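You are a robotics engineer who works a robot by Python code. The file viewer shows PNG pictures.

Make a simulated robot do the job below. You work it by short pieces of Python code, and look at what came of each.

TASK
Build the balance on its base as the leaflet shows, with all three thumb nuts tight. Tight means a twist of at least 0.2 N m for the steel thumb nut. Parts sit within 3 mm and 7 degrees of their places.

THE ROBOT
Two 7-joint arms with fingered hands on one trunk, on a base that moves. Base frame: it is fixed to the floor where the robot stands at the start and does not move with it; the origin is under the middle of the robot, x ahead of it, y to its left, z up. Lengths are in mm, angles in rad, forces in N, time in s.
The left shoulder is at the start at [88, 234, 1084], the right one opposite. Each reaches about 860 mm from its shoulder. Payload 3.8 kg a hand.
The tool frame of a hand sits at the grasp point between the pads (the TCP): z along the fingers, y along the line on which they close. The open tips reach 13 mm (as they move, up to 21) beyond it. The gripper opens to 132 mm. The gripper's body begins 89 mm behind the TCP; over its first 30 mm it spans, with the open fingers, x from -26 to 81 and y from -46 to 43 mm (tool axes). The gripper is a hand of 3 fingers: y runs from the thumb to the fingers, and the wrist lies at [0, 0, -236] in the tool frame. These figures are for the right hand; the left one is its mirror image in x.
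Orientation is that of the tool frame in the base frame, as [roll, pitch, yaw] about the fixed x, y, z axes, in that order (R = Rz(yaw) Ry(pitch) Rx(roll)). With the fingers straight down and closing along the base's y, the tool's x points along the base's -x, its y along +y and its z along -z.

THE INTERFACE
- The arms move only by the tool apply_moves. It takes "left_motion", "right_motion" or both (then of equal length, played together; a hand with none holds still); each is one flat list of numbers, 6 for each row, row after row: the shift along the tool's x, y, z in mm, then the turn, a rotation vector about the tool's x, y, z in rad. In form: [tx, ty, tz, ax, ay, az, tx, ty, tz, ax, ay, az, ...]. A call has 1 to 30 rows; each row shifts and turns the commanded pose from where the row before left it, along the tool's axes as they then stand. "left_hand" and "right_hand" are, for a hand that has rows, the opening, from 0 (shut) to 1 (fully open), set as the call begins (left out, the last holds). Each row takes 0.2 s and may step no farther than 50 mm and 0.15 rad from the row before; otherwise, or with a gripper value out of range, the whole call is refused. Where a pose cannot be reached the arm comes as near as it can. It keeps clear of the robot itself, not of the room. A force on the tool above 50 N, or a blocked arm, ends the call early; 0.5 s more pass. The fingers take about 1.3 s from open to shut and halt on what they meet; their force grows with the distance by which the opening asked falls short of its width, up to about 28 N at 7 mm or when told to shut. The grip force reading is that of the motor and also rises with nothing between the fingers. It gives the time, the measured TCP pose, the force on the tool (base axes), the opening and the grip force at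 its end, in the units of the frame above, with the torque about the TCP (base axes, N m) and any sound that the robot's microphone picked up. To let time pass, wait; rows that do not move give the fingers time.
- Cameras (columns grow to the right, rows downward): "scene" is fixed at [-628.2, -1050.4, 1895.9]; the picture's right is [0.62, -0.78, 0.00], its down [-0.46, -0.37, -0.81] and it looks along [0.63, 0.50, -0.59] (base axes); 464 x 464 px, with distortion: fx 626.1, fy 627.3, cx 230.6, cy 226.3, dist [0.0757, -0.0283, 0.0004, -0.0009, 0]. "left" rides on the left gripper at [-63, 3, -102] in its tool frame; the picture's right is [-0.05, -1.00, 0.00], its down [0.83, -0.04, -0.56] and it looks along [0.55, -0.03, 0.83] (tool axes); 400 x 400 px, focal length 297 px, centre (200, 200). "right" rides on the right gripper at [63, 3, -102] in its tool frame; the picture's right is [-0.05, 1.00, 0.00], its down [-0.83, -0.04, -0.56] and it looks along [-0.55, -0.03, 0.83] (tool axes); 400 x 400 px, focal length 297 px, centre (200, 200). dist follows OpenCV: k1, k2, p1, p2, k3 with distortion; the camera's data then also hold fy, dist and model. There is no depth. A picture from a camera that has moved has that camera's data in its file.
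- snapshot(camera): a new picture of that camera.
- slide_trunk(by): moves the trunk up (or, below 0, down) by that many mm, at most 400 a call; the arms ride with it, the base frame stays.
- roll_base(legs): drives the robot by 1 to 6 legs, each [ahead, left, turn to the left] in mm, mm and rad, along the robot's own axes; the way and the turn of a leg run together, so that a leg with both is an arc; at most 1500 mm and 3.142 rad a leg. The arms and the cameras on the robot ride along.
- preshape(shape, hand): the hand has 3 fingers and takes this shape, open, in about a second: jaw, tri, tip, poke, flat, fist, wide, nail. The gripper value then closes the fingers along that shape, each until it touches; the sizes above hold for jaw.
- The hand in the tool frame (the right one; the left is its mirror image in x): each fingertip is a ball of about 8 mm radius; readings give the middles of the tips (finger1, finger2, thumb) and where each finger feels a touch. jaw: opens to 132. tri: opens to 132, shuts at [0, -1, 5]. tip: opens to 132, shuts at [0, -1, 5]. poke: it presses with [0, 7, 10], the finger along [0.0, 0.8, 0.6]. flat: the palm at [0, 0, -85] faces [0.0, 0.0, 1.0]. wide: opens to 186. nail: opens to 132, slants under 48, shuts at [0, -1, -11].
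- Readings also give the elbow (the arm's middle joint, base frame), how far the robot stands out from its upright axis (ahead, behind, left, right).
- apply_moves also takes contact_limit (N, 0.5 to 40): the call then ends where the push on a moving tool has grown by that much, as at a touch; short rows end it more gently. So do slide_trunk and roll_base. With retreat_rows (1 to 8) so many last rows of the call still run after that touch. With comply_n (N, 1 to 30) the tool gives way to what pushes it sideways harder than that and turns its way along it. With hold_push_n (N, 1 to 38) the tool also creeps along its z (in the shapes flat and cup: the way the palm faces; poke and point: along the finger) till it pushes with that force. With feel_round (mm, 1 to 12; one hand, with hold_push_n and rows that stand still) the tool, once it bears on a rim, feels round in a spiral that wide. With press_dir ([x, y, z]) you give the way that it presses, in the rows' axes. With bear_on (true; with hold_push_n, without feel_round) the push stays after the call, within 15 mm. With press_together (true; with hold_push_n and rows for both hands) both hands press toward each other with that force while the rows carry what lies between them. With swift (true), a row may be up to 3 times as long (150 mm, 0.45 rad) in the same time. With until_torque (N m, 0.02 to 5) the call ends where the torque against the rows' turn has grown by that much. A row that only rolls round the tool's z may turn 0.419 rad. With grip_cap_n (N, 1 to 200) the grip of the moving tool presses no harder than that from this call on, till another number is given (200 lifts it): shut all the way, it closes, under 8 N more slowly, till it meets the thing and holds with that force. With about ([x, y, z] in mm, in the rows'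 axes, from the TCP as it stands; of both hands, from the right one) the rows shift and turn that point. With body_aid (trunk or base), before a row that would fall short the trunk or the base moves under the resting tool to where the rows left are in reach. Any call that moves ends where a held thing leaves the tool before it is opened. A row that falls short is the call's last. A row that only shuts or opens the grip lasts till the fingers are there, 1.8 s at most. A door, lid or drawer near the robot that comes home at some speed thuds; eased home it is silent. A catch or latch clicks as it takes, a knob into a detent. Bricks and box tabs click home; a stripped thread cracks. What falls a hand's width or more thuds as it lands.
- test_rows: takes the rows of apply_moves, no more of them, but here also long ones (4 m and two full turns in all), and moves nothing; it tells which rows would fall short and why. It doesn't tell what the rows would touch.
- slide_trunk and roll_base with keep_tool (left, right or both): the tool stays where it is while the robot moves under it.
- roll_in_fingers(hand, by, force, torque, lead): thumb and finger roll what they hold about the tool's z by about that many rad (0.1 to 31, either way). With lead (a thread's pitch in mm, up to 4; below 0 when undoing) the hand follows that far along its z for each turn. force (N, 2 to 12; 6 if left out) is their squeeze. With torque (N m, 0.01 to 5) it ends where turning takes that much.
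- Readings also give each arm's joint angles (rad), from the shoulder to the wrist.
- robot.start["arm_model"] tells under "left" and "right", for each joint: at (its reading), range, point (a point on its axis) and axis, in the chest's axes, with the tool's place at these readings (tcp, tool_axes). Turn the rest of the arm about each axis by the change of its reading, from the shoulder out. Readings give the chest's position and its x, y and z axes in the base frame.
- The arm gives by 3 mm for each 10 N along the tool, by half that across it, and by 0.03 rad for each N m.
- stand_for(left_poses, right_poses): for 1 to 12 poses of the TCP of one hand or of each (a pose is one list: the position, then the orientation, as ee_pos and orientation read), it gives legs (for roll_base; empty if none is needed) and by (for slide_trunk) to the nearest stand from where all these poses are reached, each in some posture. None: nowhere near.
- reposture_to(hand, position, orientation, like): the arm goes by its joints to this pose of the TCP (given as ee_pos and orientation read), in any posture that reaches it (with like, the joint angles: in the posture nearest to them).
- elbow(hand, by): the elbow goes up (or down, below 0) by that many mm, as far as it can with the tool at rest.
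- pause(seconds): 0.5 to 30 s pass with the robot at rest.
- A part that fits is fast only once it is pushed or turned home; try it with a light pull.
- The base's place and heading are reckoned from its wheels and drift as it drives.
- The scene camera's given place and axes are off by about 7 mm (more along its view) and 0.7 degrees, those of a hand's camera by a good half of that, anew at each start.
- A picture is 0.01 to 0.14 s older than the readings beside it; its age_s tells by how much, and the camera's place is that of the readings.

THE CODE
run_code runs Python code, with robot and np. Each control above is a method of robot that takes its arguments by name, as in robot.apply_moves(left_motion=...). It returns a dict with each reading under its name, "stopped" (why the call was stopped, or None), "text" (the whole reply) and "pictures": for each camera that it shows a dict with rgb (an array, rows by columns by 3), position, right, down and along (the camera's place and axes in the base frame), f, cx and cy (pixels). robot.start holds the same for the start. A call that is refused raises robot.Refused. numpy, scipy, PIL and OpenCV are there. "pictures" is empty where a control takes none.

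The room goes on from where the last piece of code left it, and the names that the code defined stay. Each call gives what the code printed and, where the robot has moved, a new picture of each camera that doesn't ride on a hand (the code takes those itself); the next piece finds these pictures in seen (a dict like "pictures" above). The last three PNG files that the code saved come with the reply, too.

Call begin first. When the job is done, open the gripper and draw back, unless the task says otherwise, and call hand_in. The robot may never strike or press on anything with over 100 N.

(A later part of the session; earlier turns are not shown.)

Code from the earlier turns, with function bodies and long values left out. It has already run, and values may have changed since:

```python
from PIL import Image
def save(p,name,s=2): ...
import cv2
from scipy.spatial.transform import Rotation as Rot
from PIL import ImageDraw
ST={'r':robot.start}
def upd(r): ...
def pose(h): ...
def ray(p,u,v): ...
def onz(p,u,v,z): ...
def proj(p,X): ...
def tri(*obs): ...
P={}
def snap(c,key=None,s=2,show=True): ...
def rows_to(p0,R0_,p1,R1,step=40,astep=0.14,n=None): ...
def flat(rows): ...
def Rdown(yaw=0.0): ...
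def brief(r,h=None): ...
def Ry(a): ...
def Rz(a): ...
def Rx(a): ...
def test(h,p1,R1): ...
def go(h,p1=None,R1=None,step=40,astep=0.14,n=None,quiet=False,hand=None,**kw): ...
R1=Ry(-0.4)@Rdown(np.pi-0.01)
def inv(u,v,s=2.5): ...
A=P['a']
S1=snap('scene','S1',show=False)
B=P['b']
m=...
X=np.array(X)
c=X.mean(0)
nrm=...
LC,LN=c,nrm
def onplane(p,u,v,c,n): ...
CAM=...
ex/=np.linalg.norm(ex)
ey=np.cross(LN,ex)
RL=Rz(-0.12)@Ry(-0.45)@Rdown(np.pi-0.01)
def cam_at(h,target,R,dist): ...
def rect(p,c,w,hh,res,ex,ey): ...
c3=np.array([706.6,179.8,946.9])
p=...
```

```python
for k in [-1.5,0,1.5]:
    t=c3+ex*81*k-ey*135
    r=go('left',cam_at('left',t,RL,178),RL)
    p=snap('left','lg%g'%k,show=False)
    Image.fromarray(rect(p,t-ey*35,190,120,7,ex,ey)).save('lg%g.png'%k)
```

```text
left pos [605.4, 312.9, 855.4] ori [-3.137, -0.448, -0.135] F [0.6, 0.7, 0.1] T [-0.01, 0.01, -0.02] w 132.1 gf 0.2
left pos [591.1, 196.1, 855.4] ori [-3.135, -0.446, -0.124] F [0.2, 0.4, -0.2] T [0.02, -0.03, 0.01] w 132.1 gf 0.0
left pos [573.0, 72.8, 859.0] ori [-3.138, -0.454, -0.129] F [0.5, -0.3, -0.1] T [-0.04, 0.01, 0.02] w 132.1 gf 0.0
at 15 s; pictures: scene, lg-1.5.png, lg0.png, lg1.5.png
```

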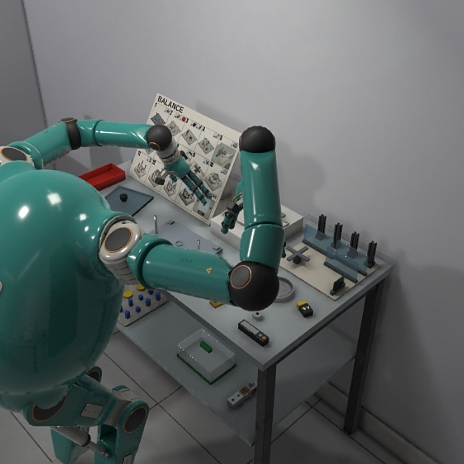

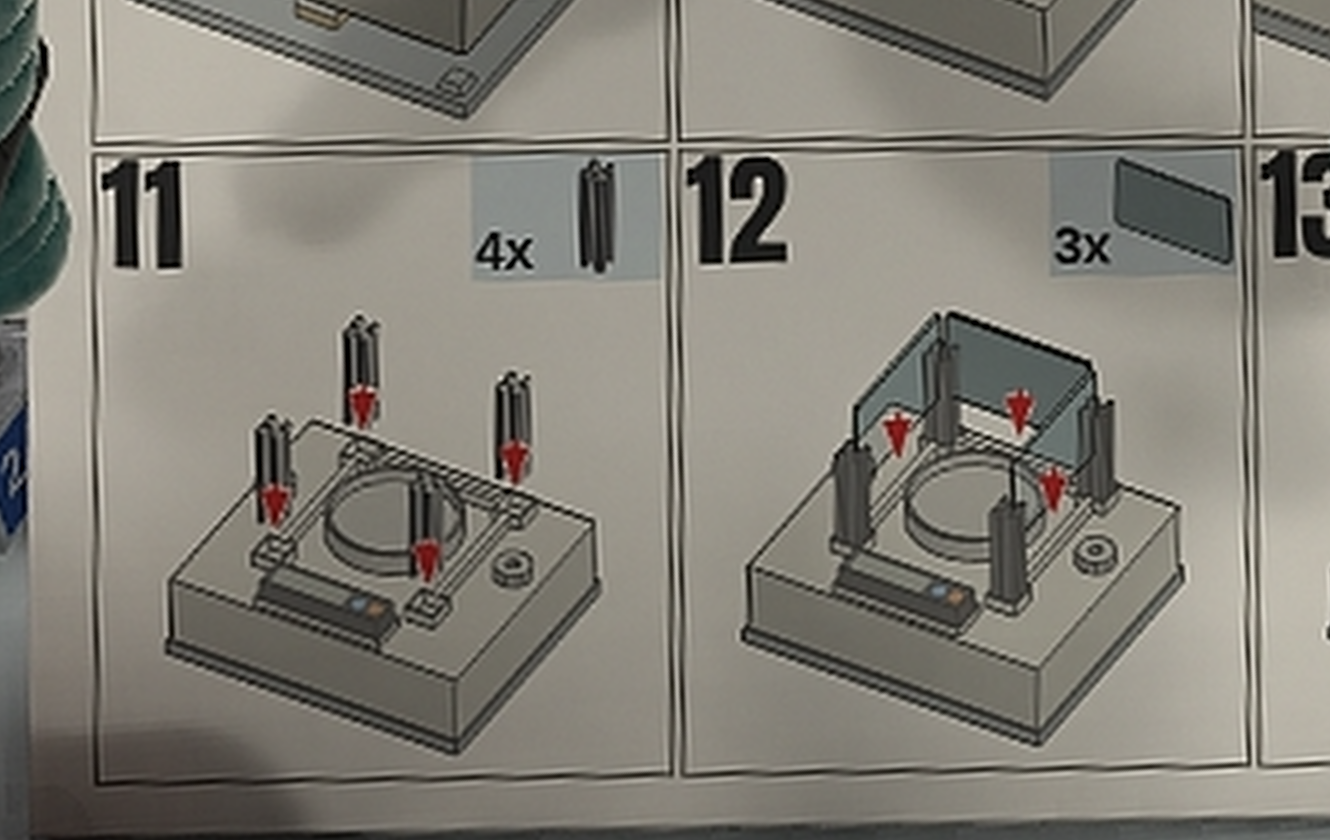

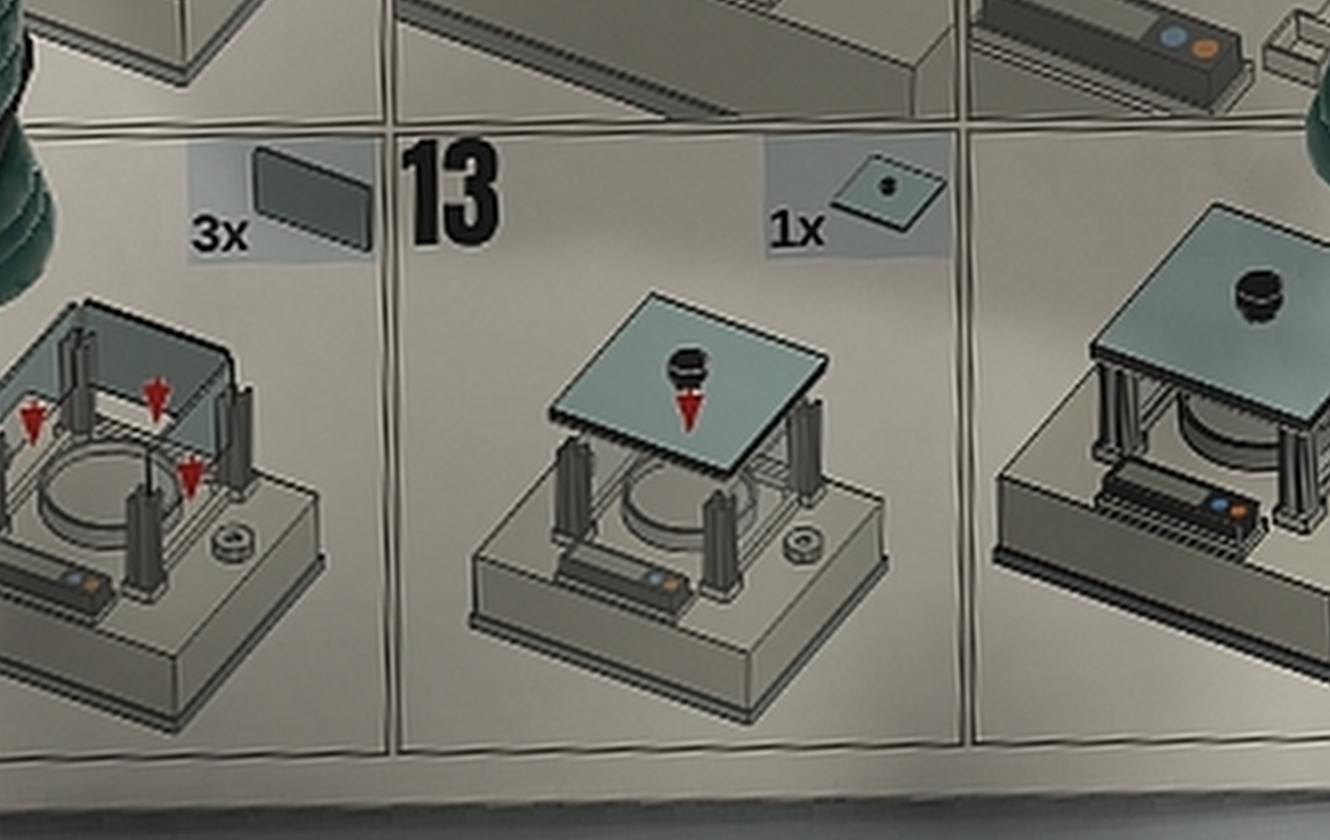

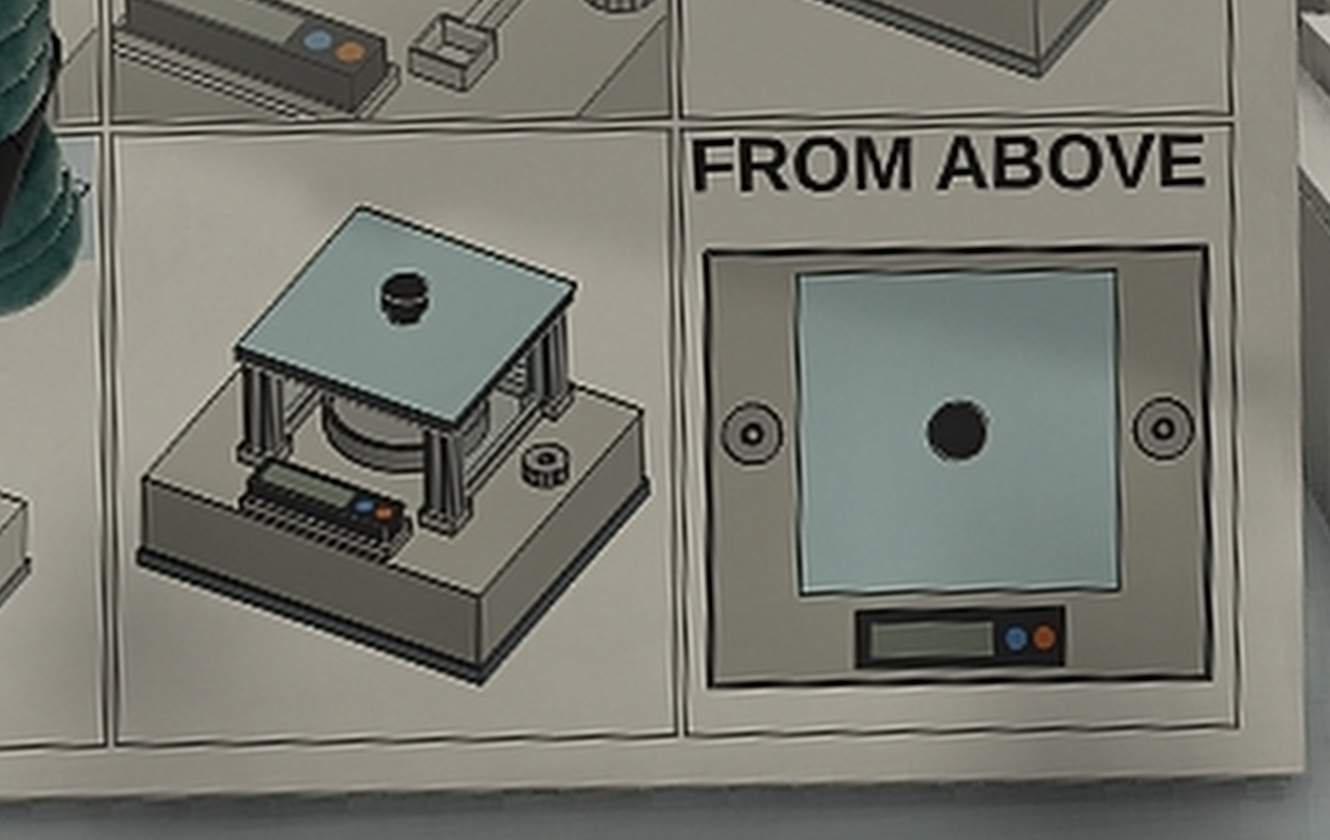

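```python
def savef(p,name,s=2.5,flip=True):
    a=p['rgb'][::-1,::-1] if flip else p['rgb']
    Image.fromarray(np.ascontiguousarray(a)).resize((int(400*s),int(400*s)),Image.LANCZOS).save(name)
go('left',[470,100,980],RL)
go('left',[450,400,1000],Rdown(np.pi-0.1))
p=snap('left','a',show=False); savef(p,'a.png')
go('left',[330,330,980],Rdown(np.pi-0.1))
p=snap('left','b',show=False); savef(p,'b.png')
```

```text
left pos [466.0, 100.8, 978.4] ori [-3.139, -0.454, -0.131] F [-0.6, 1.0, 0.1] T [-0.02, 0.03, 0.02] w 132.1 gf 0.0
left pos [453.4, 399.2, 1000.6] ori [-3.141, 0.006, -0.105] F [0.6, -0.1, -0.5] T [0.02, 0.03, 0.0] w 132.1 gf 0.0
left pos [330.4, 330.9, 979.0] ori [-3.139, -0.006, -0.094] F [0.3, -0.5, 0.0] T [0.0, -0.01, -0.04] w 132.1 gf 0.1
at 20 s; pictures: scene, a.png, b.png
```

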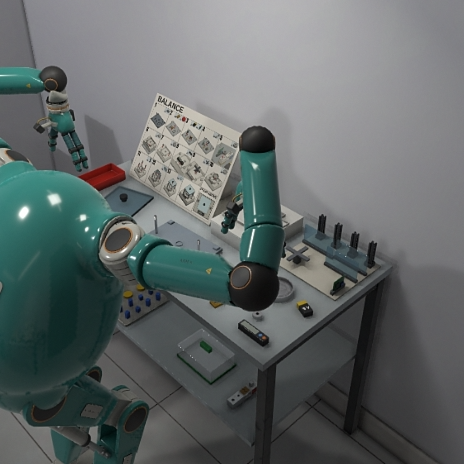

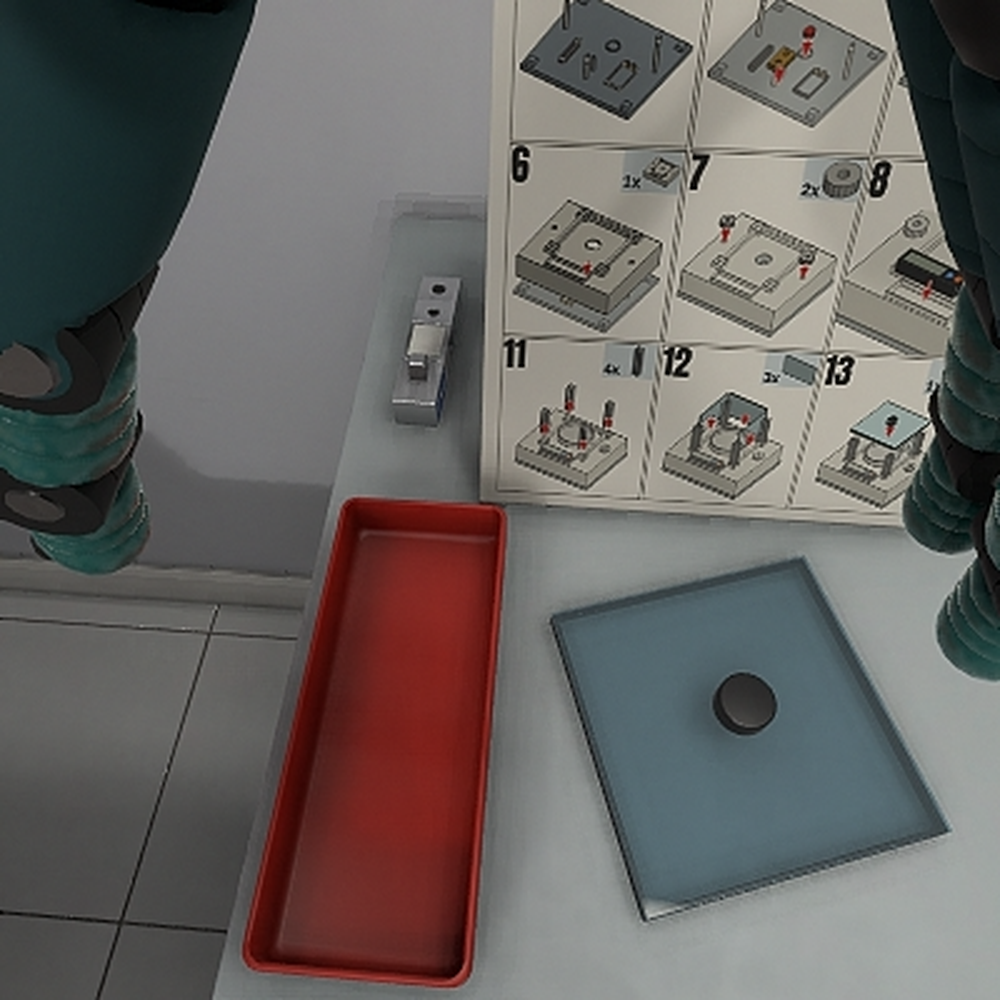

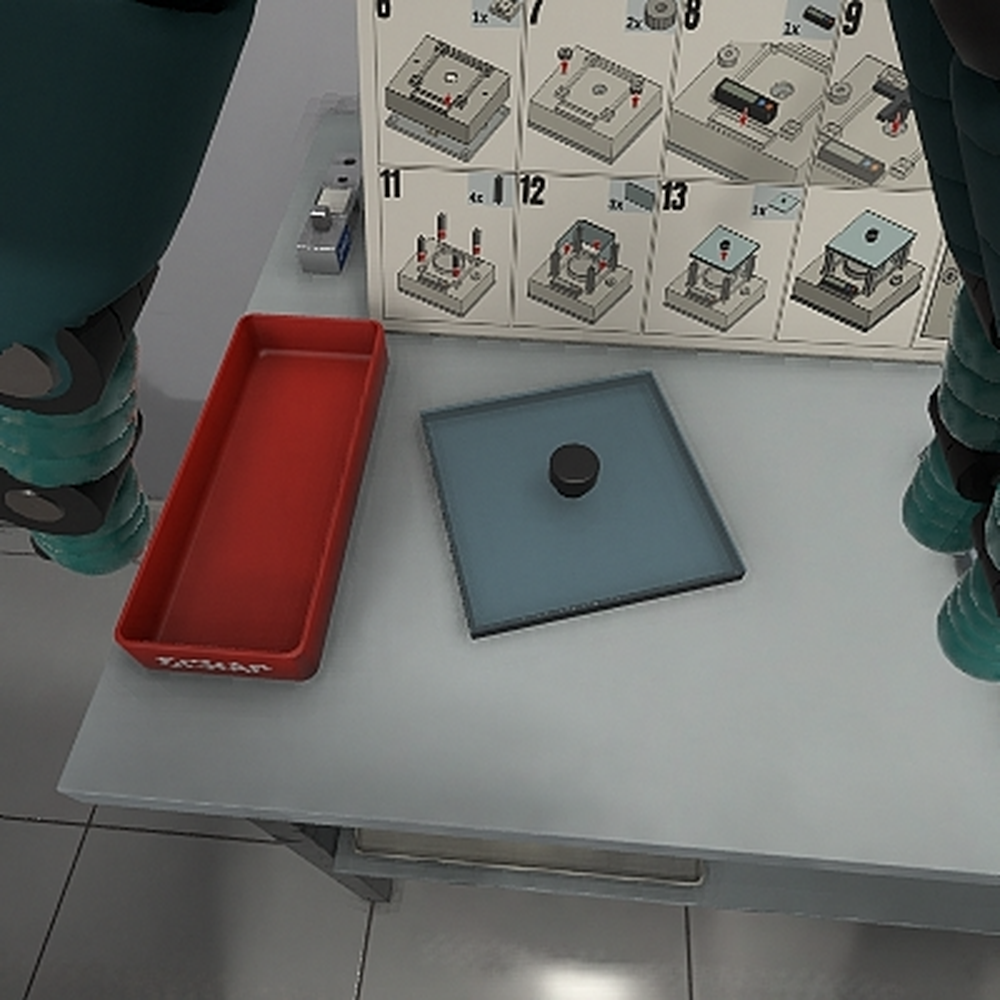

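```python
def reach(h,p1,R1):
    p0,R0_=pose(h)
    rows=rows_to(p0,R0_,p1,R1,n=1)
    r=robot.test_rows(**{h+'_motion':flat(rows)})
    return r['text'].startswith('every row'), r['text'].split('\n')[0]
def snap(c,key=None,s=2,show=False):
    p=robot.snapshot(camera=c)['pictures'][c]
    p['cam']=c
    if c!='scene': p['tcp']=pose(c)
    key=key or c
    P[key]=p
    if show: save(p,key+'.png',s)
    return p
CAL={'left':[],'right':[]}
tc=np.array([665,200,880.])
views=[]
for (yaw,pit,roll,dist) in [(-0.12,-0.1,0,260),(-0.12,-0.7,0,260),(0.3,-0.4,0,260),(-0.6,-0.4,0,260),(-0.12,-0.4,0.6,240),(-0.12,-0.4,-0.6,240),(-0.12,-0.4,-1.2,240),(-0.12,-0.4,0,200),(-0.12,-0.4,0,330)]:
    R=Rz(yaw)@Ry(pit)@Rdown(np.pi-0.01)
    R=R@Rot.from_rotvec(-CAM['left']['along']*roll).as_matrix()
    pp=cam_at('left',tc,R,dist)
    ok,t=reach('left',pp,R)
    print(pp,ok,t[:150], 'clear',(pp-LC)@LN)
    if ok:
        go('left',pp,R,quiet=True); r=upd(robot.pause(seconds=0.5))
        CAL['left'].append(snap('left'))
        print('  err',pose('left')[0]-pp,Rot.from_matrix(R.T@pose('left')[1]).as_rotvec())
```

```text
[573.046 207.647 985.564] True every row is in reach clear 137.62823216591548
  err [-0.946 -0.847  1.036] [-0.001 -0.003 -0.001]
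[529.859 212.854 915.061] True every row is in reach clear 140.86305635775207
  err [ 0.841 -0.654 -1.761] [-0.006 -0.001 -0.001]
[552.052 161.485 953.6  ] True every row is in reach clear 134.23459848362867
  err [-1.352  0.615  0.3  ] [0.006 0.004 0.   ]
[564.62  264.534 953.6  ] True every row is in reach clear 136.31279374565904
  err [ 0.08  -0.234 -0.8  ] [-0.002  0.004  0.004]
[563.049 206.984 943.319] True every row is in reach clear 125.40479005092374
  err [-0.749  0.716 -0.019] [-0.001 -0.003  0.001]
[563.342 211.686 943.096] True every row is in reach clear 125.63207033755539
  err [ 0.358 -1.286  0.404] [ 0.002 -0.004 -0.006]
[564.505 213.226 944.636] True every row is in reach clear 125.5794333471882
  err [0.295 0.374 0.264] [-0.001  0.004 -0.001]
[596.053 206.218 920.599] True every row is in reach clear 85.69917916723254
  err [ 2.247  0.382 -0.299] [ 0.004 -0.002 -0.001]
[487.958 216.338 992.101] True every row is in reach clear 215.266945410589
  err [-0.958 -1.438 -1.001] [ 0.004 -0.002 -0.001]
at 40 s; pictures: scene
```

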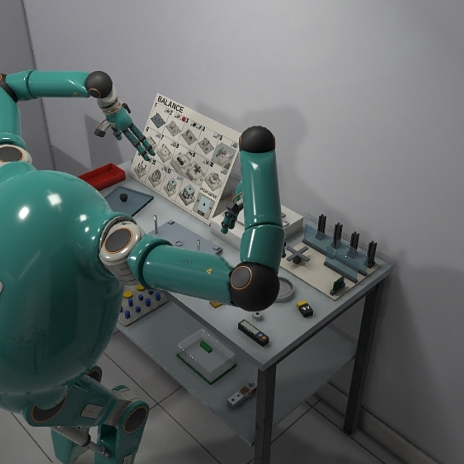

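```python
from scipy.optimize import least_squares
def camR(p): return np.stack([p['right'],p['down'],p['along']],1)
def handmask(p):
    a=p['rgb'].astype(float); g=a.mean(2)
    return g
def getmatches(views,ref,c,w=300,hh=260,res=2.0):
    def R_(p):
        im=rect(p,c,w,hh,res,ex,ey); g=cv2.cvtColor(im,cv2.COLOR_RGB2GRAY).astype(np.float32)
        bl=cv2.GaussianBlur(g,(0,0),1.3); m=cv2.GaussianBlur(g,(0,0),10)
        return ((bl-m)/(m+20)).astype(np.float32),m
    G0,m0=R_(ref)
    pts=cv2.goodFeaturesToTrack(G0,250,0.03,14,blockSize=9)[:,0]
    out=[]
    def toX(q): return c+(q[0]/res-w/2)*ex-(q[1]/res-hh/2)*ey
    for p in views:
        G,m=R_(p); o={}
        for i,(x,y) in enumerate(pts.astype(int)):
            a=14;s=16
            if x<a+s or y<a+s or x>=G.shape[1]-a-s or y>=G.shape[0]-a-s: continue
            if m0[y,x]<70 or m[y,x]<70: continue
            T=G0[y-a:y+a+1,x-a:x+a+1]; W=G[y-a-s:y+a+s+1,x-a-s:x+a+s+1]
            cc=cv2.matchTemplate(W,T,cv2.TM_CCOEFF_NORMED); j,k=np.unravel_index(cc.argmax(),cc.shape)
            if cc[j,k]<0.88 or j in(0,2*s) or k in (0,2*s): continue
            dx=0.5*(cc[j,k-1]-cc[j,k+1])/(cc[j,k-1]-2*cc[j,k]+cc[j,k+1]); dy=0.5*(cc[j-1,k]-cc[j+1,k])/(cc[j-1,k]-2*cc[j,k]+cc[j+1,k])
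            uv=proj(p,toX((x+k-s+dx,y+j-s+dy)))
            if 5<uv[0]<395 and 5<uv[1]<395: o[i]=uv
        out.append(o)
    return np.array([toX(q) for q in pts.astype(int)]),out
X0,M=getmatches(CAL['left'],CAL['left'][7],np.array(tc-((tc-LC)@LN)*LN))
print([len(m) for m in M])
for p in CAL['left']:
    t,R=p['tcp']; print(R.T@(p['position']-t),Rot.from_matrix(R.T@camR(p)).as_rotvec())
```

```text
[170, 169, 171, 169, 158, 162, 163, 198, 166]
[ -62.025    2.899 -102.186] [-0.452  0.475 -1.572]
[ -61.939    4.71  -102.629] [-0.45   0.476 -1.573]
[ -63.5      4.584 -102.895] [-0.454  0.476 -1.571]
[ -61.54     3.249 -102.777] [-0.453  0.475 -1.573]
[ -62.891    4.019 -101.422] [-0.452  0.479 -1.572]
[ -62.746    3.164 -103.511] [-0.451  0.477 -1.575]
[ -63.142    2.287 -102.867] [-0.454  0.475 -1.571]
[ -63.555    3.509 -102.686] [-0.453  0.477 -1.57 ]
[ -62.989    2.936 -102.66 ] [-0.453  0.476 -1.574]
at 40 s; pictures: none, as the robot has not moved
```

```python
RC0={'left':Rot.from_rotvec([-0.4525,0.476,-1.5725]).as_matrix()}
def pnp_all(views,X0,M,c,n):
    # free BA on plane to get each view's pose; points fixed on plane
    pass
def ba(views,X0,M,mode,h='left',fitf=False,sig=(None,None)):
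    ids=sorted(set(i for m in M for i in m)); ids=[i for i in ids if sum(i in m for m in M)>=4]
    def base(p):
        if mode=='cam': return np.array(p['position']),camR(p)
        t,R=p['tcp']; return t+R@CAM[h]['p'],R@RC0[h]
    Bs=[base(p) for p in views]
    UV=np.full((len(views),len(ids),2),np.nan)
    for k,m in enumerate(M):
        for j,i in enumerate(ids):
            if i in m: UV[k,j]=m[i]
    W=~np.isnan(UV[...,0]); UV0=np.nan_to_num(UV)
    def res(x,full=False):
        dR=Rot.from_rotvec(x[3:6]/100).as_matrix(); f=297.2+(x[6] if fitf else 0)
        Os=[];Rs=[]
        for k,(o,R) in enumerate(Bs):
            o=o+R@x[:3]; R=R@dR
            if sig[0]:
                d=x[7+6*k:13+6*k]; o=o+d[:3]*sig[0]; R=Rot.from_rotvec(d[3:]*sig[1]).as_matrix()@R
            Os.append(o);Rs.append(R)
        Os=np.array(Os);Rs=np.array(Rs)
        D=np.concatenate([(UV0-200)/f,np.ones(UV0.shape[:2]+(1,))],2); D=np.einsum('kab,kjb->kja',Rs,D); D/=np.linalg.norm(D,axis=2,keepdims=True)
        Mm=(np.eye(3)-D[...,None]*D[...,None,:])*W[...,None,None]
        X=np.linalg.solve(Mm.sum(0),np.einsum('kjab,kb->ja',Mm,Os)[...,None])[...,0]
        C=np.einsum('kab,kja->kjb',Rs,X[None]-Os[:,None]); e=(C[...,:2]/C[...,2:]*f+200-UV0)*W[...,None]
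        if full: return e,X
        return np.concatenate([e[W].ravel()/0.6,x[7:],x[:3]/4,x[3:6]/0.7,[x[6]/3]])
    s=least_squares(res,np.zeros(7+(6*len(views) if sig[0] else 0)),loss='soft_l1' if not sig[0] else 'linear')
    e,X=res(s.x,True)
    cov=np.linalg.inv(s.jac.T@s.jac)
    print(mode,'x',s.x[:7],'sd',np.sqrt(np.diag(cov))[:7],'rms',np.sqrt((e[W]**2).mean()))
    if sig[0]: print(s.x[7:].reshape(-1,6)*np.array([sig[0]]*3+[sig[1]*1000]*3))
    else: print(np.array([e[k][W[k]].mean(0) for k in range(len(views))]).T)
    c=X.mean(0); print('plane',c,np.linalg.svd(X-c)[2][2],np.linalg.svd(X-c)[1]/np.sqrt(len(X)))
    return s.x
for mode in ['cam','tcp']:
    ba(CAL['left'],X0,M,mode)
    ba(CAL['left'],X0,M,mode,fitf=True,sig=(0.5,0.001))
```

```text
cam x [ 5.074 -0.358 -4.175 -0.018 -0.002  0.146  0.   ] sd [0.13  0.151 0.38  0.054 0.046 0.228 3.   ] rms 0.6230824276443918
[[-1.029  0.225  0.915  0.196 -0.821  0.124  0.057  0.039 -0.044]
 [-0.091 -0.665  0.081 -0.585  1.351  0.551  0.277 -0.709 -0.039]]
plane [654.675 198.923 861.488] [ 0.859 -0.108 -0.5  ] [70.168 65.071  0.252]
cam x [ 4.39   1.601 -1.847  0.647  0.103 -0.023 -0.153] sd [0.445 0.451 1.493 0.115 0.118 0.254 0.932] rms 0.06381965915197212
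[[-0.054 -0.688 -0.118 -0.982 -0.006 -0.234]
 [-0.507  0.215 -0.366  0.424  0.372 -0.023]
 [ 0.025  0.6   -0.193  0.416  0.248  0.587]
 [ 0.041  0.231 -0.317  0.161  0.412  0.21 ]
 [ 0.142 -0.074  0.919 -0.182 -0.709 -0.093]
 [ 0.846 -0.089 -0.154  0.198 -0.529 -0.548]
 [ 0.506 -0.296 -0.032  0.072 -0.594  0.133]
 [-0.97   0.19  -0.156 -1.521  0.944  1.055]
 [-0.029 -0.089  0.418  1.211 -0.463 -1.001]]
plane [654.793 198.535 861.708] [ 0.859 -0.108 -0.5  ] [69.659 64.573  0.095]
tcp x [ 4.937 -0.837 -6.402 -0.132  0.031  0.471  0.   ] sd [0.147 0.177 0.448 0.062 0.05  0.201 3.   ] rms 0.6111043697137797
[[-0.358 -0.601 -0.114 -0.226 -0.184  0.545 -0.122  0.284  0.464]
 [-0.222 -0.363  0.001  0.257  1.457  0.692  0.074 -1.365 -0.315]]
plane [653.898 199.681 860.9  ] [ 0.86  -0.11  -0.499] [70.564 65.448  0.147]
tcp x [ 4.658  1.14  -3.035  0.489  0.059  0.009  0.135] sd [0.445 0.451 1.493 0.115 0.118 0.254 0.934] rms 0.06583576185091752
[[ 0.512 -0.239 -0.768 -0.545  0.208 -0.343]
 [-0.362 -0.425 -0.088  0.056  0.629 -0.174]
 [-0.036 -0.195 -0.051  0.119 -0.076 -0.392]
 [ 0.369 -0.161  0.08  -0.385  0.259 -0.069]
 [ 0.834  0.084  0.343  0.669 -0.875  0.018]
 [ 0.399  0.116  0.399 -0.596 -0.709  0.898]
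 [ 0.13   0.031 -0.021  0.707 -0.485 -0.019]
 [-1.51   0.36  -0.319 -0.22   0.538  0.   ]
 [-0.336  0.429  0.425  0.196 -0.059  0.265]]
plane [654.339 199.404 861.23 ] [ 0.86  -0.108 -0.499] [69.753 64.677  0.107]
at 40 s; pictures: none, as the robot has not moved
```

```python
go('left',[380,400,1000],Rdown(np.pi-0.3))
go('right',[400,-150,1020],Rdown(0.2))
tc=np.array([655,90,885.])
for (yaw,pit,roll,dist) in [(0.2,-0.1,0,260),(0.5,-0.4,0,260),(0.2,-0.75,0,260),(-0.4,-0.4,0,260),(0.0,-0.4,-0.6,240),(0.0,-0.4,0.6,240),(0.0,-0.4,1.2,240),(0.2,-0.4,1.8,240),(0.0,-0.4,0,200),(0.0,-0.4,0,330),(0.6,-0.1,0,300),(-0.3,-0.1,0,300)]:
    R=Rz(yaw)@Ry(pit)@Rdown(0)
    R=R@Rot.from_rotvec(-CAM['right']['along']*roll).as_matrix()
    pp=cam_at('right',tc,R,dist)
    ok,t=reach('right',pp,R)
    print(pp,ok,t[:150], 'clear',(pp-LC)@LN)
    if ok:
        go('right',pp,R,quiet=True); r=upd(robot.pause(seconds=0.5))
        CAL['right'].append(snap('right'))
        print('  err',pose('right')[0]-pp,Rot.from_matrix(R.T@pose('right')[1]).as_rotvec())
p=CAL['right'][0];t,R=p['tcp']; print(Rot.from_matrix(R.T@camR(p)).as_rotvec())
savef(CAL['right'][-1],'a.png')
```

```text
left pos [379.6, 400.8, 999.6] ori [3.135, -0.003, -0.31] F [-0.3, 0.1, 0.3] T [0.02, 0.0, -0.02] w 132.1 gf 0.0
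right pos [399.1, -149.6, 1018.5] ori [-3.137, -0.006, -2.94] F [-0.7, 0.9, -0.2] T [0.0, -0.01, 0.02] w 131.9 gf 0.0
[563.727  76.21  990.539] False right hand would fall short: row 1 (row 1: joint 2 at its end (1 is at the shoulder); short by 265.0 mm and 0.105 rad; another posture of the arm reac clear 131.63695423877138
[548.122  36.874 958.581] False right hand would fall short: row 1 (row 1: joint 2 at its end (1 is at the shoulder); short by 223.0 mm and 0.454 rad; another posture of the arm reac clear 124.45618591132919
[519.554  67.256 913.224] False right hand would fall short: row 1 (row 1: joint 2 at its end (1 is at the shoulder); short by 242.0 mm and 0.681 rad; another posture of the arm reac clear 130.59929757619247
[546.949 140.697 958.581] False right hand would fall short: row 1 (row 1: joint 2 at its end (1 is at the shoulder); short by 315.0 mm and 0.681 rad; another posture of the arm reac clear 138.47555287094573
[553.045  96.302 948.395] False right hand would fall short: row 1 (row 1: joint 2 at its end (1 is at the shoulder); short by 269.0 mm and 0.768 rad; another posture of the arm reac clear 122.6539638960321
[552.612  91.583 947.989] False right hand would fall short: row 1 (row 1: joint 2 at its end (1 is at the shoulder); short by 281.0 mm and 0.576 rad; another posture of the arm reac clear 122.23666162438154
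[553.53   89.811 949.476] False right hand would fall short: row 1 (row 1: joint 2 at its end (1 is at the shoulder); short by 283.0 mm and 1.082 rad; another posture of the arm reac clear 121.95432538851361
[556.991  69.454 951.524] False right hand would fall short: row 1 (row 1: joint 2 at its end (1 is at the shoulder); short by 270.0 mm and 1.763 rad; another posture of the arm reac clear 117.4269665552212
[585.815  92.86  925.582] False right hand would fall short: row 1 (row 1: joint 2 at its end (1 is at the shoulder); short by 301.0 mm and 0.419 rad; another posture of the arm reac clear 82.76854463315786
[477.309  96.669 997.079] False right hand would fall short: row 1 (row 1: joint 2 at its end (1 is at the shoulder); short by 241.0 mm and 0.419 rad; another posture of the arm reac clear 211.89775460117045
[ 554.682   28.384 1021.422] False right hand would fall short: row 1 (row 1: joint 2 at its end (1 is at the shoulder); short by 220.0 mm and 0.384 rad; another posture of the arm reac clear 148.61524601917324
[ 544.376  130.281 1021.422] False right hand would fall short: row 1 (row 1: joint 2 at its end (1 is at the shoulder); short by 301.0 mm and 0.489 rad; another posture of the arm reac clear 170.26501648960968
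Traceback (most recent call last):
  File "code14", line 15, in <module>
    p=CAL['right'][0];t,R=p['tcp']; print(Rot.from_matrix(R.T@camR(p)).as_rotvec())
      ~~~~~~~~~~~~^^^
IndexError: list index out of range
at 43 s; pictures: scene
```

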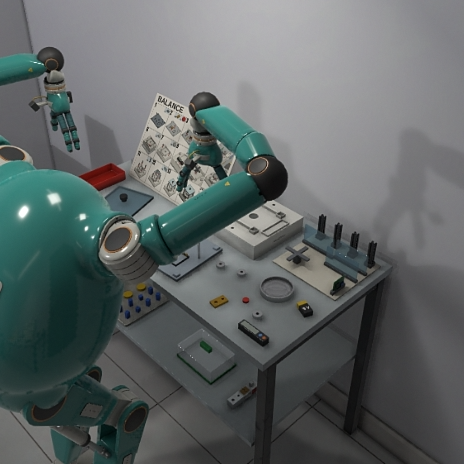

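```python
AM=robot.start['arm_model']
print(ST['r']['right_joint angles'],ST['r']['left_joint angles'])
def fk(h,q,chest=None,allp=False):
    m=AM[h]; r=ST['r']
    cp,ca=chest if chest is not None else (np.array(r['chest position']),np.array(r['chest axes']).T)
    R=np.eye(3); t=np.zeros(3); pts=[]; axs=[]
    for i in range(7):
        a=np.array(m['axis'][i]); a=a/np.linalg.norm(a); p=np.array(m['point'][i])
        pts.append(cp+ca@(R@p+t)); axs.append(ca@R@a)
        Ri=Rot.from_rotvec(a*(q[i]-m['at'][i])).as_matrix()
        t=t+R@(p-Ri@p); R=R@Ri
    pos=cp+ca@(R@np.array(m['tcp'])+t); Rt=ca@R@np.array(m['tool_axes']).T
    if allp: return pos,Rt,np.array(pts),np.array(axs)
    return pos,Rt
for h in ['left','right']:
    a,b=fk(h,ST['r'][h+'_joint angles']); print(a,pose(h)[0],Rot.from_matrix(b.T@pose(h)[1]).as_rotvec())
def ik(h,p,R,q0,chest=None,it=80):
    lo,hi=np.array(AM[h]['range']).T; q=np.array(q0,float); mid=(lo+hi)/2; hr=(hi-lo)/2
    for k in range(it):
        a,b,pts,axs=fk(h,q,chest,True)
        e=np.concatenate([(p-a)/300,Rot.from_matrix(R@b.T).as_rotvec()])
        J=np.concatenate([np.cross(axs,a-pts).T/300,axs.T])
        Ji=J.T@np.linalg.inv(J@J.T+1e-4*np.eye(6))
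        g=-((q-mid)/hr)**7/hr*0.3*(k<it-8)
        dq=Ji@e+(np.eye(7)-Ji@J)@g
        dq*=min(1,0.3/np.abs(dq).max()); q=np.clip(q+dq,lo,hi)
    return q,np.linalg.norm(e[:3])*300+np.linalg.norm(e[3:])*100,np.minimum(q-lo,hi-q).min(),pts[3]
def iks(h,p,R,n=25,chest=None):
    lo,hi=np.array(AM[h]['range']).T; rng=np.random.default_rng(0); out=[]
    for i in range(n):
        q,e,m,el=ik(h,np.array(p,float),R,rng.uniform(lo,hi),chest)
        if e<1 and not any(np.abs(q-o[0]).max()<0.3 for o in out): out.append((q,m,el))
    out.sort(key=lambda o:-o[1])
    return out
for p in [[400,0,800],[400,-350,800]]:
  for yaw in [0,np.pi/2,np.pi,-np.pi/2]:
    print(p,yaw)
    for o in iks('right',p,Rdown(yaw),12)[:3]: print('   ',o[0],round(o[1],2),o[2])
```

```text
[-0.693, 2.524, 1.674, 1.92, -1.061, 1.641, 2.604] [1.799, 1.988, -1.009, 2.054, -1.147, 1.717, 1.848]
[380.04  400.361 999.56 ] [380.1 401.  999.7] [-0.  0. -0.]
[ 398.351 -149.914 1017.872] [ 399.1 -149.6 1018.5] [-0.001 -0.001 -0.001]
[400, 0, 800] 0
[400, 0, 800] 1.5707963267948966
    [ 1.985  0.708 -1.471  1.968 -1.6    1.394  1.692] 0.55 [ 406.142 -294.294 1089.38 ]
[400, 0, 800] 3.141592653589793
    [ 2.156  0.709 -1.668  1.968 -1.503  1.215  0.118] 0.55 [ 403.586 -281.293 1138.007]
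    [ 1.839  0.682 -1.304  1.966 -1.682  1.549  0.11 ] 0.46 [ 403.554 -298.939 1046.016]
[400, 0, 800] -1.5707963267948966
    [ 1.993  0.709 -1.481  1.968 -1.595  1.386 -1.449] 0.55 [ 406.156 -293.837 1091.804]
[400, -350, 800] 0
    [-0.462  2.195  0.588  2.078 -1.352  0.976  2.333] 0.37 [ 199.117 -501.909 1197.66 ]
    [ 0.869  1.617 -0.484  2.169 -1.61   1.459  2.401] 0.34 [ 178.804 -548.333 1070.764]
    [ 1.049  1.689 -0.717  2.178  1.566 -1.366 -0.737] 0.34 [ 182.332 -545.812 1097.052]
[400, -350, 800] 1.5707963267948966
    [-0.488  2.185  0.62   2.077 -1.361  0.989  0.765] 0.38 [ 198.19  -503.772 1194.77 ]
    [ 0.726  1.476 -0.254  2.16  -1.679  1.619  0.818] 0.35 [ 175.151 -546.951 1025.282]
    [ 0.854  1.607 -0.463  2.167  1.527 -1.47  -2.312] 0.35 [ 178.488 -548.464 1067.526]
[400, -350, 800] 3.141592653589793
    [ 0.843  1.601 -0.448  2.167 -1.618  1.478 -0.741] 0.35 [ 178.192 -548.561 1065.321]
    [ 1.896  1.761 -1.693  2.198 -1.544  1.177 -0.738] 0.32 [ 192.91  -533.618 1149.769]
    [ 2.285 -0.168  2.137  2.189 -1.503 -1.344  0.033] 0.23 [ 361.048  -61.668 1105.199]
[400, -350, 800] -1.5707963267948966
    [-0.473  2.191  0.602  2.077  1.787 -0.982  0.763] 0.37 [ 198.801 -502.678 1196.4  ]
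    [ 0.898  1.633 -0.524  2.17  -1.602  1.439 -2.31 ] 0.34 [ 179.444 -548.007 1076.235]
    [ 2.291 -0.164  2.144  2.189 -1.506 -1.337 -1.539] 0.24 [ 361.181  -62.124 1107.275]
at 43 s; pictures: none, as the robot has not moved
```

```python
def eul(R): return [float(a) for a in Rot.from_matrix(R).as_euler('xyz')]
go('right',[380,-250,1000],Rdown(0.8))
q,e,m,el=ik('right',np.array([400,-200,980.]),Rdown(1.2),[2,1,-1.4,2,-1.5,1.4,1.7]); print(q,e,m,el)
r=upd(robot.reposture_to(hand='right',position=[400,-200,980],orientation=eul(Rdown(1.2)),like=[float(a) for a in q]))
print(r['text'])
```

```text
right pos [379.1, -249.5, 1000.2] ori [3.136, 0.009, -2.344] F [-0.4, -0.1, -0.6] T [-0.03, -0.05, -0.03] w 131.9 gf 0.1
[ 2.293  1.449 -1.416  2.179 -1.146  1.579  1.599] 2.747419407370499e-13 0.33417389576531553 [ 274.776 -471.214 1201.762]
clock: 51.0
left_ee_pos: [379.6, 401.5, 1000.3]
left_orientation: [3.139, 0.0, -0.308]
left_force: [0.7, 0.3, 0.1]
left_torque: [-0.02, 0.0, -0.01]
left_grip_width: 132.1
left_grip_force: 0.0
left_shape: jaw
left_fingertips: [[-11.3, 74.2, 4.9], [11.3, 73.8, 4.4], [-0.5, -74.9, 3.5]]
left_joint angles: [1.794, 1.99, -0.993, 2.051, -1.141, 1.724, 1.848]
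left_elbow: [121.8, 540.3, 1177.9]
right_ee_pos: [398.9, -200.1, 979.8]
right_orientation: [-3.141, 0.003, -1.941]
right_force: [0.2, 0.2, -0.1]
right_torque: [0.03, -0.03, -0.02]
right_grip_width: 131.9
right_grip_force: 0.1
right_shape: jaw
right_fingertips: [[12.0, 74.2, 5.3], [-11.9, 74.0, 5.4], [-0.2, -75.0, 4.6]]
right_joint angles: [2.232, 1.45, -1.33, 2.18, -1.152, 1.613, 1.609]
right_elbow: [277.0, -472.9, 1188.1]
trunk travel left (down, up): [-375.0, 107.0]
robot x, y, heading: [-2.7, 0.3, -0.006]
stands out: [483.0, 280.0, 616.0, 539.0]
chest position: [42.7, -0.1, 1072.4]
chest axes: [[0.8913, 0.0, -0.4535], [0.0, 1.0, -0.0001], [0.4535, 0.0, 0.8913]]
at 51 s; pictures: scene
```

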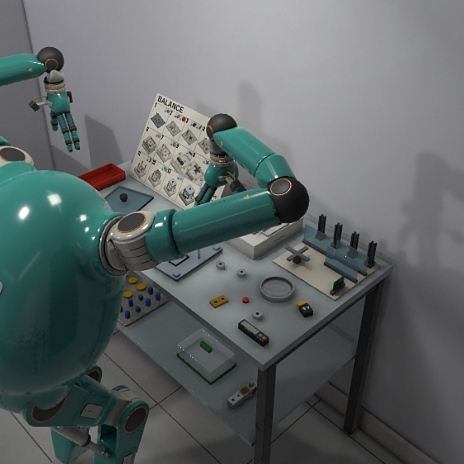

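```python
tc=np.array([655,80,885.])
for (yaw,pit,roll,dist) in [(0.7,-0.1,0,270),(0.6,-0.4,0.3,260),(0.3,-0.75,0.6,260),(0.0,-0.4,0.8,240),(0.0,-0.4,0.9,200),(0.2,-0.4,1.3,240),(0.2,-0.4,1.9,250),(0.2,-0.4,2.5,260),(-0.2,-0.1,1.5,300),(0.0,-0.4,0.9,330),(0.6,-0.0,0.9,300),(0.4,-0.2,0.3,220)]:
    R=Rz(yaw)@Ry(pit)@Rdown(0)
    R=R@Rot.from_rotvec(-CAM['right']['along']*roll).as_matrix()
    pp=cam_at('right',tc,R,dist)
    ok,t=reach('right',pp,R)
    wr=pp-R[:,2]*236
    print(pp,ok,t[:150], 'clear',(pp-LC)@LN,(wr-LC)@LN,wr)
    if ok:
        go('right',pp,R,quiet=True); r=upd(robot.pause(seconds=0.5))
        CAL['right'].append(snap('right'))
        print('  err',pose('right')[0]-pp,Rot.from_matrix(R.T@pose('right')[1]).as_rotvec())
p=CAL['right'][0];t,R=p['tcp']; print(Rot.from_matrix(R.T@camR(p)).as_rotvec())
savef(CAL['right'][-1],'a.png')
```

```text
[576.468  20.274 998.26 ] True every row is in reach clear 117.44125966054011 246.44992977826195 [ 558.447    5.096 1233.081]
  err [ 0.332 -0.974 -0.06 ] [-0.001  0.006 -0.004]
[554.66   15.425 958.631] True every row is in reach clear 116.15774831607469 303.652838594285 [ 455.727   -5.082 1171.909]
  err [ 2.04   1.975 -0.331] [ 0.005 -0.001  0.002]
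[523.256  41.517 913.67 ] True every row is in reach clear 124.40329263353954 356.0439373576371 [ 345.157   64.835 1066.748]
  err [-2.056 -0.817 -0.57 ] [-0.004  0.004  0.005]
[552.847  80.879 948.384] True every row is in reach clear 120.88657816193248 318.38520800067425 [ 443.705  176.515 1134.496]
  err [ 0.753  2.021 -1.284] [ 0.002 -0.004 -0.004]
[586.38   79.393 926.624] True every row is in reach clear 81.10636082303743 280.08242227914786 [ 472.258  184.095 1104.695]
  err [-0.88  -2.693  3.176] [0.005 0.002 0.003]
[555.826  59.52  949.797] True every row is in reach clear 116.33697496037664 336.8458027480393 [ 394.257  159.747 1089.603]
  err [ 1.174  1.48  -0.297] [-0.003 -0.002  0.007]
[548.965  58.193 957.37 ] True every row is in reach clear 125.80590881998945 349.778126120696 [ 345.427  151.075 1032.479]
  err [-1.265 -1.093 -0.07 ] [-0.002 -0.    -0.008]
[541.688  58.251 964.667] True every row is in reach clear 135.67003874300713 350.8964728341632 [310.802 101.94  986.547]
  err [ 1.012  0.549 -0.167] [0.003 0.002 0.001]
[ 542.454  103.984 1023.67 ] True every row is in reach clear 169.73120750114464 336.9998984546109 [ 461.073  259.146 1181.778]
  err [-1.754 -2.184 -0.27 ] [ 0.003 -0.002  0.   ]
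[477.874  83.202 998.121] True every row is in reach clear 210.23557079104998 409.2116322471605 [ 363.752  187.904 1176.193]
  err [1.726 1.798 1.779] [-0.004 -0.    -0.003]
[ 569.129   24.068 1033.22 ] True every row is in reach clear 141.41888548578433 328.5398610523202 [ 480.488   90.285 1241.676]
  err [-0.729  0.532 -3.12 ] [0.001 0.006 0.007]
[586.063  53.23  952.666] True every row is in reach clear 90.89697485832475 256.7748210421386 [ 525.767   70.01  1180.215]
  err [0.037 0.27  1.734] [ 0.     0.001 -0.003]
[-0.452 -0.476  1.572]
at 75 s; pictures: scene, a.png
```

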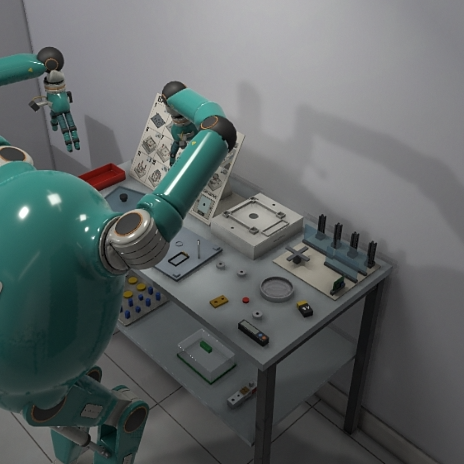

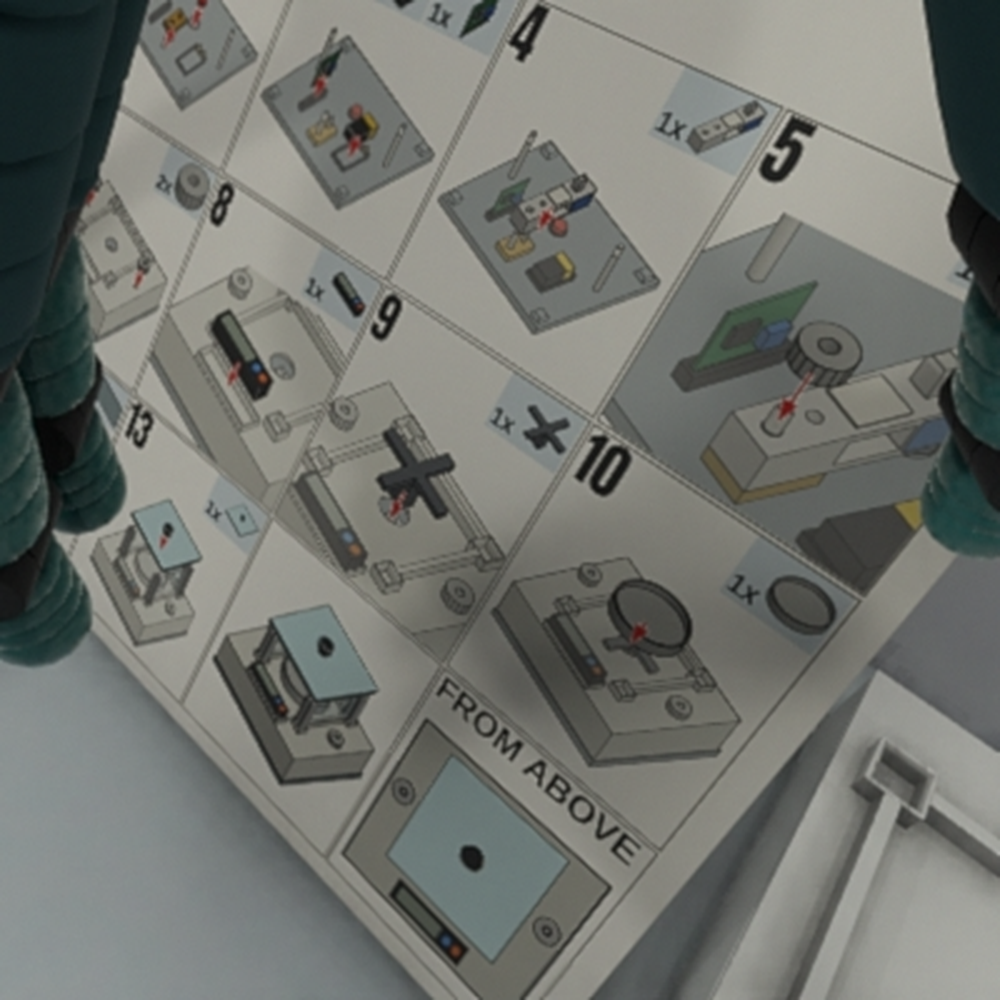

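```python
RC0['right']=Rot.from_rotvec([-0.4525,-0.476,1.5725]).as_matrix()
print(np.mean([Rot.from_matrix(p['tcp'][1].T@camR(p)).as_rotvec() for p in CAL['right']],0),np.mean([p['tcp'][1].T@(p['position']-p['tcp'][0]) for p in CAL['right']],0))
print(np.mean([Rot.from_matrix(p['tcp'][1].T@camR(p)).as_rotvec() for p in CAL['left']],0),np.mean([p['tcp'][1].T@(p['position']-p['tcp'][0]) for p in CAL['left']],0))
LC=np.array([654.6,199,861.5]);LN=-np.array([0.8595,-0.108,-0.4995]);LN/=np.linalg.norm(LN)
ex=np.cross([0,0,1],LN); ex/=np.linalg.norm(ex); ey=np.cross(LN,ex)
X0r,Mr=getmatches(CAL['right'],CAL['right'][3],np.array(tc-((tc-LC)@LN)*LN)+ex*-20,w=260)
print([len(m) for m in Mr])
for mode in ['cam','tcp']:
    ba(CAL['right'],X0r,Mr,mode,h='right',fitf=True,sig=(0.5,0.001))
```

```text
[-0.453 -0.477  1.572] [  63.149    3.28  -101.762]
[-0.453  0.476 -1.572] [ -62.703    3.484 -102.626]
[135, 149, 149, 160, 127, 148, 147, 148, 138, 149, 147, 142]
cam x [ 4.474 -3.558  2.701 -0.501 -0.473 -0.181 -0.041] sd [0.334 0.337 1.273 0.091 0.092 0.205 0.936] rms 0.06480333067913302
[[ 0.364 -0.249 -0.108 -0.154 -0.672 -0.546]
 [-0.082 -0.099  0.035 -0.024  0.127 -0.033]
 [-0.245  0.215  0.091 -0.298 -0.191  0.488]
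 [-0.093  0.142 -0.114  0.808  0.12  -0.486]
 [-0.873 -0.366 -0.462  0.501  0.517 -0.248]
 [ 0.723  0.313  0.492  0.835 -0.642 -0.441]
 [-0.131 -0.445 -0.023 -1.202 -0.058  0.562]
 [-0.053 -0.157  0.202  0.35   0.015 -0.276]
 [-0.546 -0.002  0.098 -0.14   0.691 -0.025]
 [ 0.174 -0.339 -0.224 -0.9    0.228 -0.116]
 [-0.181  0.713  0.251  0.325 -0.352  0.948]
 [ 0.944  0.274 -0.238  0.184  0.121 -0.363]]
plane [651.861  97.026 880.255] [-0.859  0.107  0.5  ] [65.772 56.002  0.059]
tcp x [ 4.256 -3.032  3.94  -0.534 -0.328 -0.377 -0.111] sd [0.334 0.337 1.273 0.091 0.092 0.205 0.936] rms 0.06750519807881142
[[ 0.094  0.428 -0.254 -0.68  -0.038  0.035]
 [-0.934 -0.855  0.302 -0.267  0.155 -0.407]
 [ 0.989  0.531  0.561  0.085 -0.867 -0.05 ]
 [-0.178 -1.17   0.924  1.181 -0.573 -2.011]
 [ 0.146  0.709 -0.608  0.596  0.675  0.421]
 [-0.123 -0.256 -0.287 -1.432  0.288  0.812]
 [ 0.653  0.311 -0.325 -0.725 -0.387  0.939]
 [ 0.295  0.229 -0.165  0.257 -0.037  0.265]
 [-0.044  0.646  0.147  0.753 -0.246  0.016]
 [-0.394  0.116 -0.876 -0.393  1.252  0.382]
 [-0.256 -0.393  0.433  0.231  0.383  0.148]
 [-0.247 -0.296  0.148  0.617  0.083 -0.33 ]]
plane [652.355  97.744 880.349] [-0.859  0.106  0.501] [65.596 55.873  0.061]
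at 75 s; pictures: none, as the robot has not moved
```

```python
CX={'left':np.array([4.5,1.4,-2.4,0.57,0.08,0.0]),'right':np.array([4.4,-3.35,3.2,-0.51,-0.41,-0.26])}
def fix(p):
    h=p['cam']
    if h=='scene': return p
    if 'raw' not in p: p['raw']=(np.array(p['position']),camR(p))
    o1,R1=p['raw']; t,R=p['tcp']; o2=t+R@CAM[h]['p']; R2=R@RC0[h]
    if np.linalg.norm(o1-o2)>5: print('stale tcp',o1-o2); o2,R2=o1,R1
    o=0.6*o1+0.4*o2; Rm=R1@Rot.from_rotvec(0.4*Rot.from_matrix(R1.T@R2).as_rotvec()).as_matrix()
    Rm=Rot.from_matrix(Rm).as_matrix()
    p['base']=(o,Rm)
    p['tcpf']=(o-Rm@RC0[h].T@CAM[h]['p'],Rm@RC0[h].T)
    o=o+Rm@CX[h][:3]; Rm=Rm@Rot.from_rotvec(CX[h][3:]/100).as_matrix()
    p['position']=o; p['right'],p['down'],p['along']=Rm.T
    return p
def snap(c,key=None):
    p=robot.snapshot(camera=c)['pictures'][c]
    p['cam']=c
    if c!='scene': p['tcp']=pose(c)
    P[key or c]=fix(p)
    return p
CMD={}
def cmd(h):
    if h not in CMD: CMD[h]=pose(h)
    return CMD[h]
def blend(h,pc,Rc,k=0.3):
    pm,Rm=pose(h)
    if np.linalg.norm(pm-pc)>6 : CMD[h]=(pm,Rm); print('cmd reset',h,pm-pc); return
    CMD[h]=(pc+k*(pm-pc),Rc@Rot.from_rotvec(k*Rot.from_matrix(Rc.T@Rm).as_rotvec()).as_matrix())
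def go(h,p1=None,R1=None,step=40,astep=0.14,n=None,quiet=False,hand=None,k=0.3,hold=0,**kw):
    p0,R0_=cmd(h)
    if p1 is None: p1=p0
    if R1 is None: R1=R0_
    p1=np.array(p1,float)
    rows=rows_to(p0,R0_,p1,R1,step,astep,n)+[[0]*6]*hold
    for i in range(0,len(rows),30):
        a={h+'_motion':flat(rows[i:i+30])}; a.update(kw)
        if hand is not None: a[h+'_hand']=hand
        r=upd(robot.apply_moves(**a))
        if r.get('stopped'): break
    if r.get('stopped') or 'hold_push_n' in kw or 'comply_n' in kw: CMD[h]=pose(h)
    else: blend(h,p1,R1,k)
    if not quiet or r.get('stopped'): brief(r,h)
    ST['last']=r
    return r
def reach(h,p1,R1):
    p0,R0_=cmd(h)
    r=robot.test_rows(**{h+'_motion':flat(rows_to(p0,R0_,p1,R1,n=1))})
    return r['text'].startswith('every row'), r['text'].split('\n')[0]
def sgo(h,p1,R1,**kw):
    ok,t=reach(h,p1,R1)
    if not ok: raise Exception(t)
    return go(h,p1,R1,**kw)
def ortho(p,c,w,z,res=None,hh=None,grid=10,gain=1.0,yaw=0):
    hh=hh or w; res=res or 900/w
    e1=Rz(yaw)@np.array([0,-1.,0]); e2=Rz(yaw)@np.array([1.,0,0])
    a=rect(p,[c[0],c[1],z],w,hh,res,e1,e2)
    a=np.clip(a.astype(float)*gain,0,255).astype(np.uint8)
    im=Image.fromarray(a); d=ImageDraw.Draw(im,'RGBA')
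    if grid and yaw==0:
        for y in np.arange(np.ceil((c[1]-w/2)/grid)*grid,c[1]+w/2,grid):
            u=(c[1]-y+w/2)*res; d.line([(u,0),(u,im.height)],fill=(255,255,0,50)); d.text((u+2,2),'%g'%y,fill=(255,255,0,255))
        for x in np.arange(np.ceil((c[0]-hh/2)/grid)*grid,c[0]+hh/2,grid):
            v=(c[0]-x+hh/2)*res; d.line([(0,v),(im.width,v)],fill=(255,255,0,50)); d.text((2,v+2),'%g'%x,fill=(255,255,0,255))
    return im
def tile(ims,name,cols=None):
    cols=cols or len(ims); w=max(i.width for i in ims); h=max(i.height for i in ims)
    o=Image.new('RGB',(w*cols,h*((len(ims)+cols-1)//cols)))
    for k,i in enumerate(ims): o.paste(i,((k%cols)*w,(k//cols)*h))
    o.save(name)
def look(h,t,yaw,dist=220,tilt=0.0,key=None,**kw):
    # tilt>0 brings the camera's view toward the vertical
    R=Rdown(yaw)@Ry(tilt if h=='right' else -tilt)
    pp=cam_at(h,t,R,dist); sgo(h,pp,R,quiet=True,hold=1,**kw)
    return snap(h,key)
go('right',[450,0,980],Rdown(1.0))
BV=[]
for yaw in [0.8,np.pi/2,np.pi-0.01,np.pi*1.45]:
    BV.append(look('right',[390,0,750],yaw,dist=260)); print(pose('right')[0])
tile([ortho(p,[395,0],260,750,res=2.7,grid=20) for p in BV],'a.png',2)
```

```text
right pos [449.5, -1.0, 979.3] ori [3.142, 0.003, -2.138] F [0.6, 1.0, 0.1] T [0.04, 0.04, 0.02] w 131.9 gf 0.1
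[330.1 -54.1 865. ]
[385.4 -82.2 864.6]
[471.1  -4.7 862.7]
[408.4  79.5 864.1]
at 84 s; pictures: scene, a.png
```

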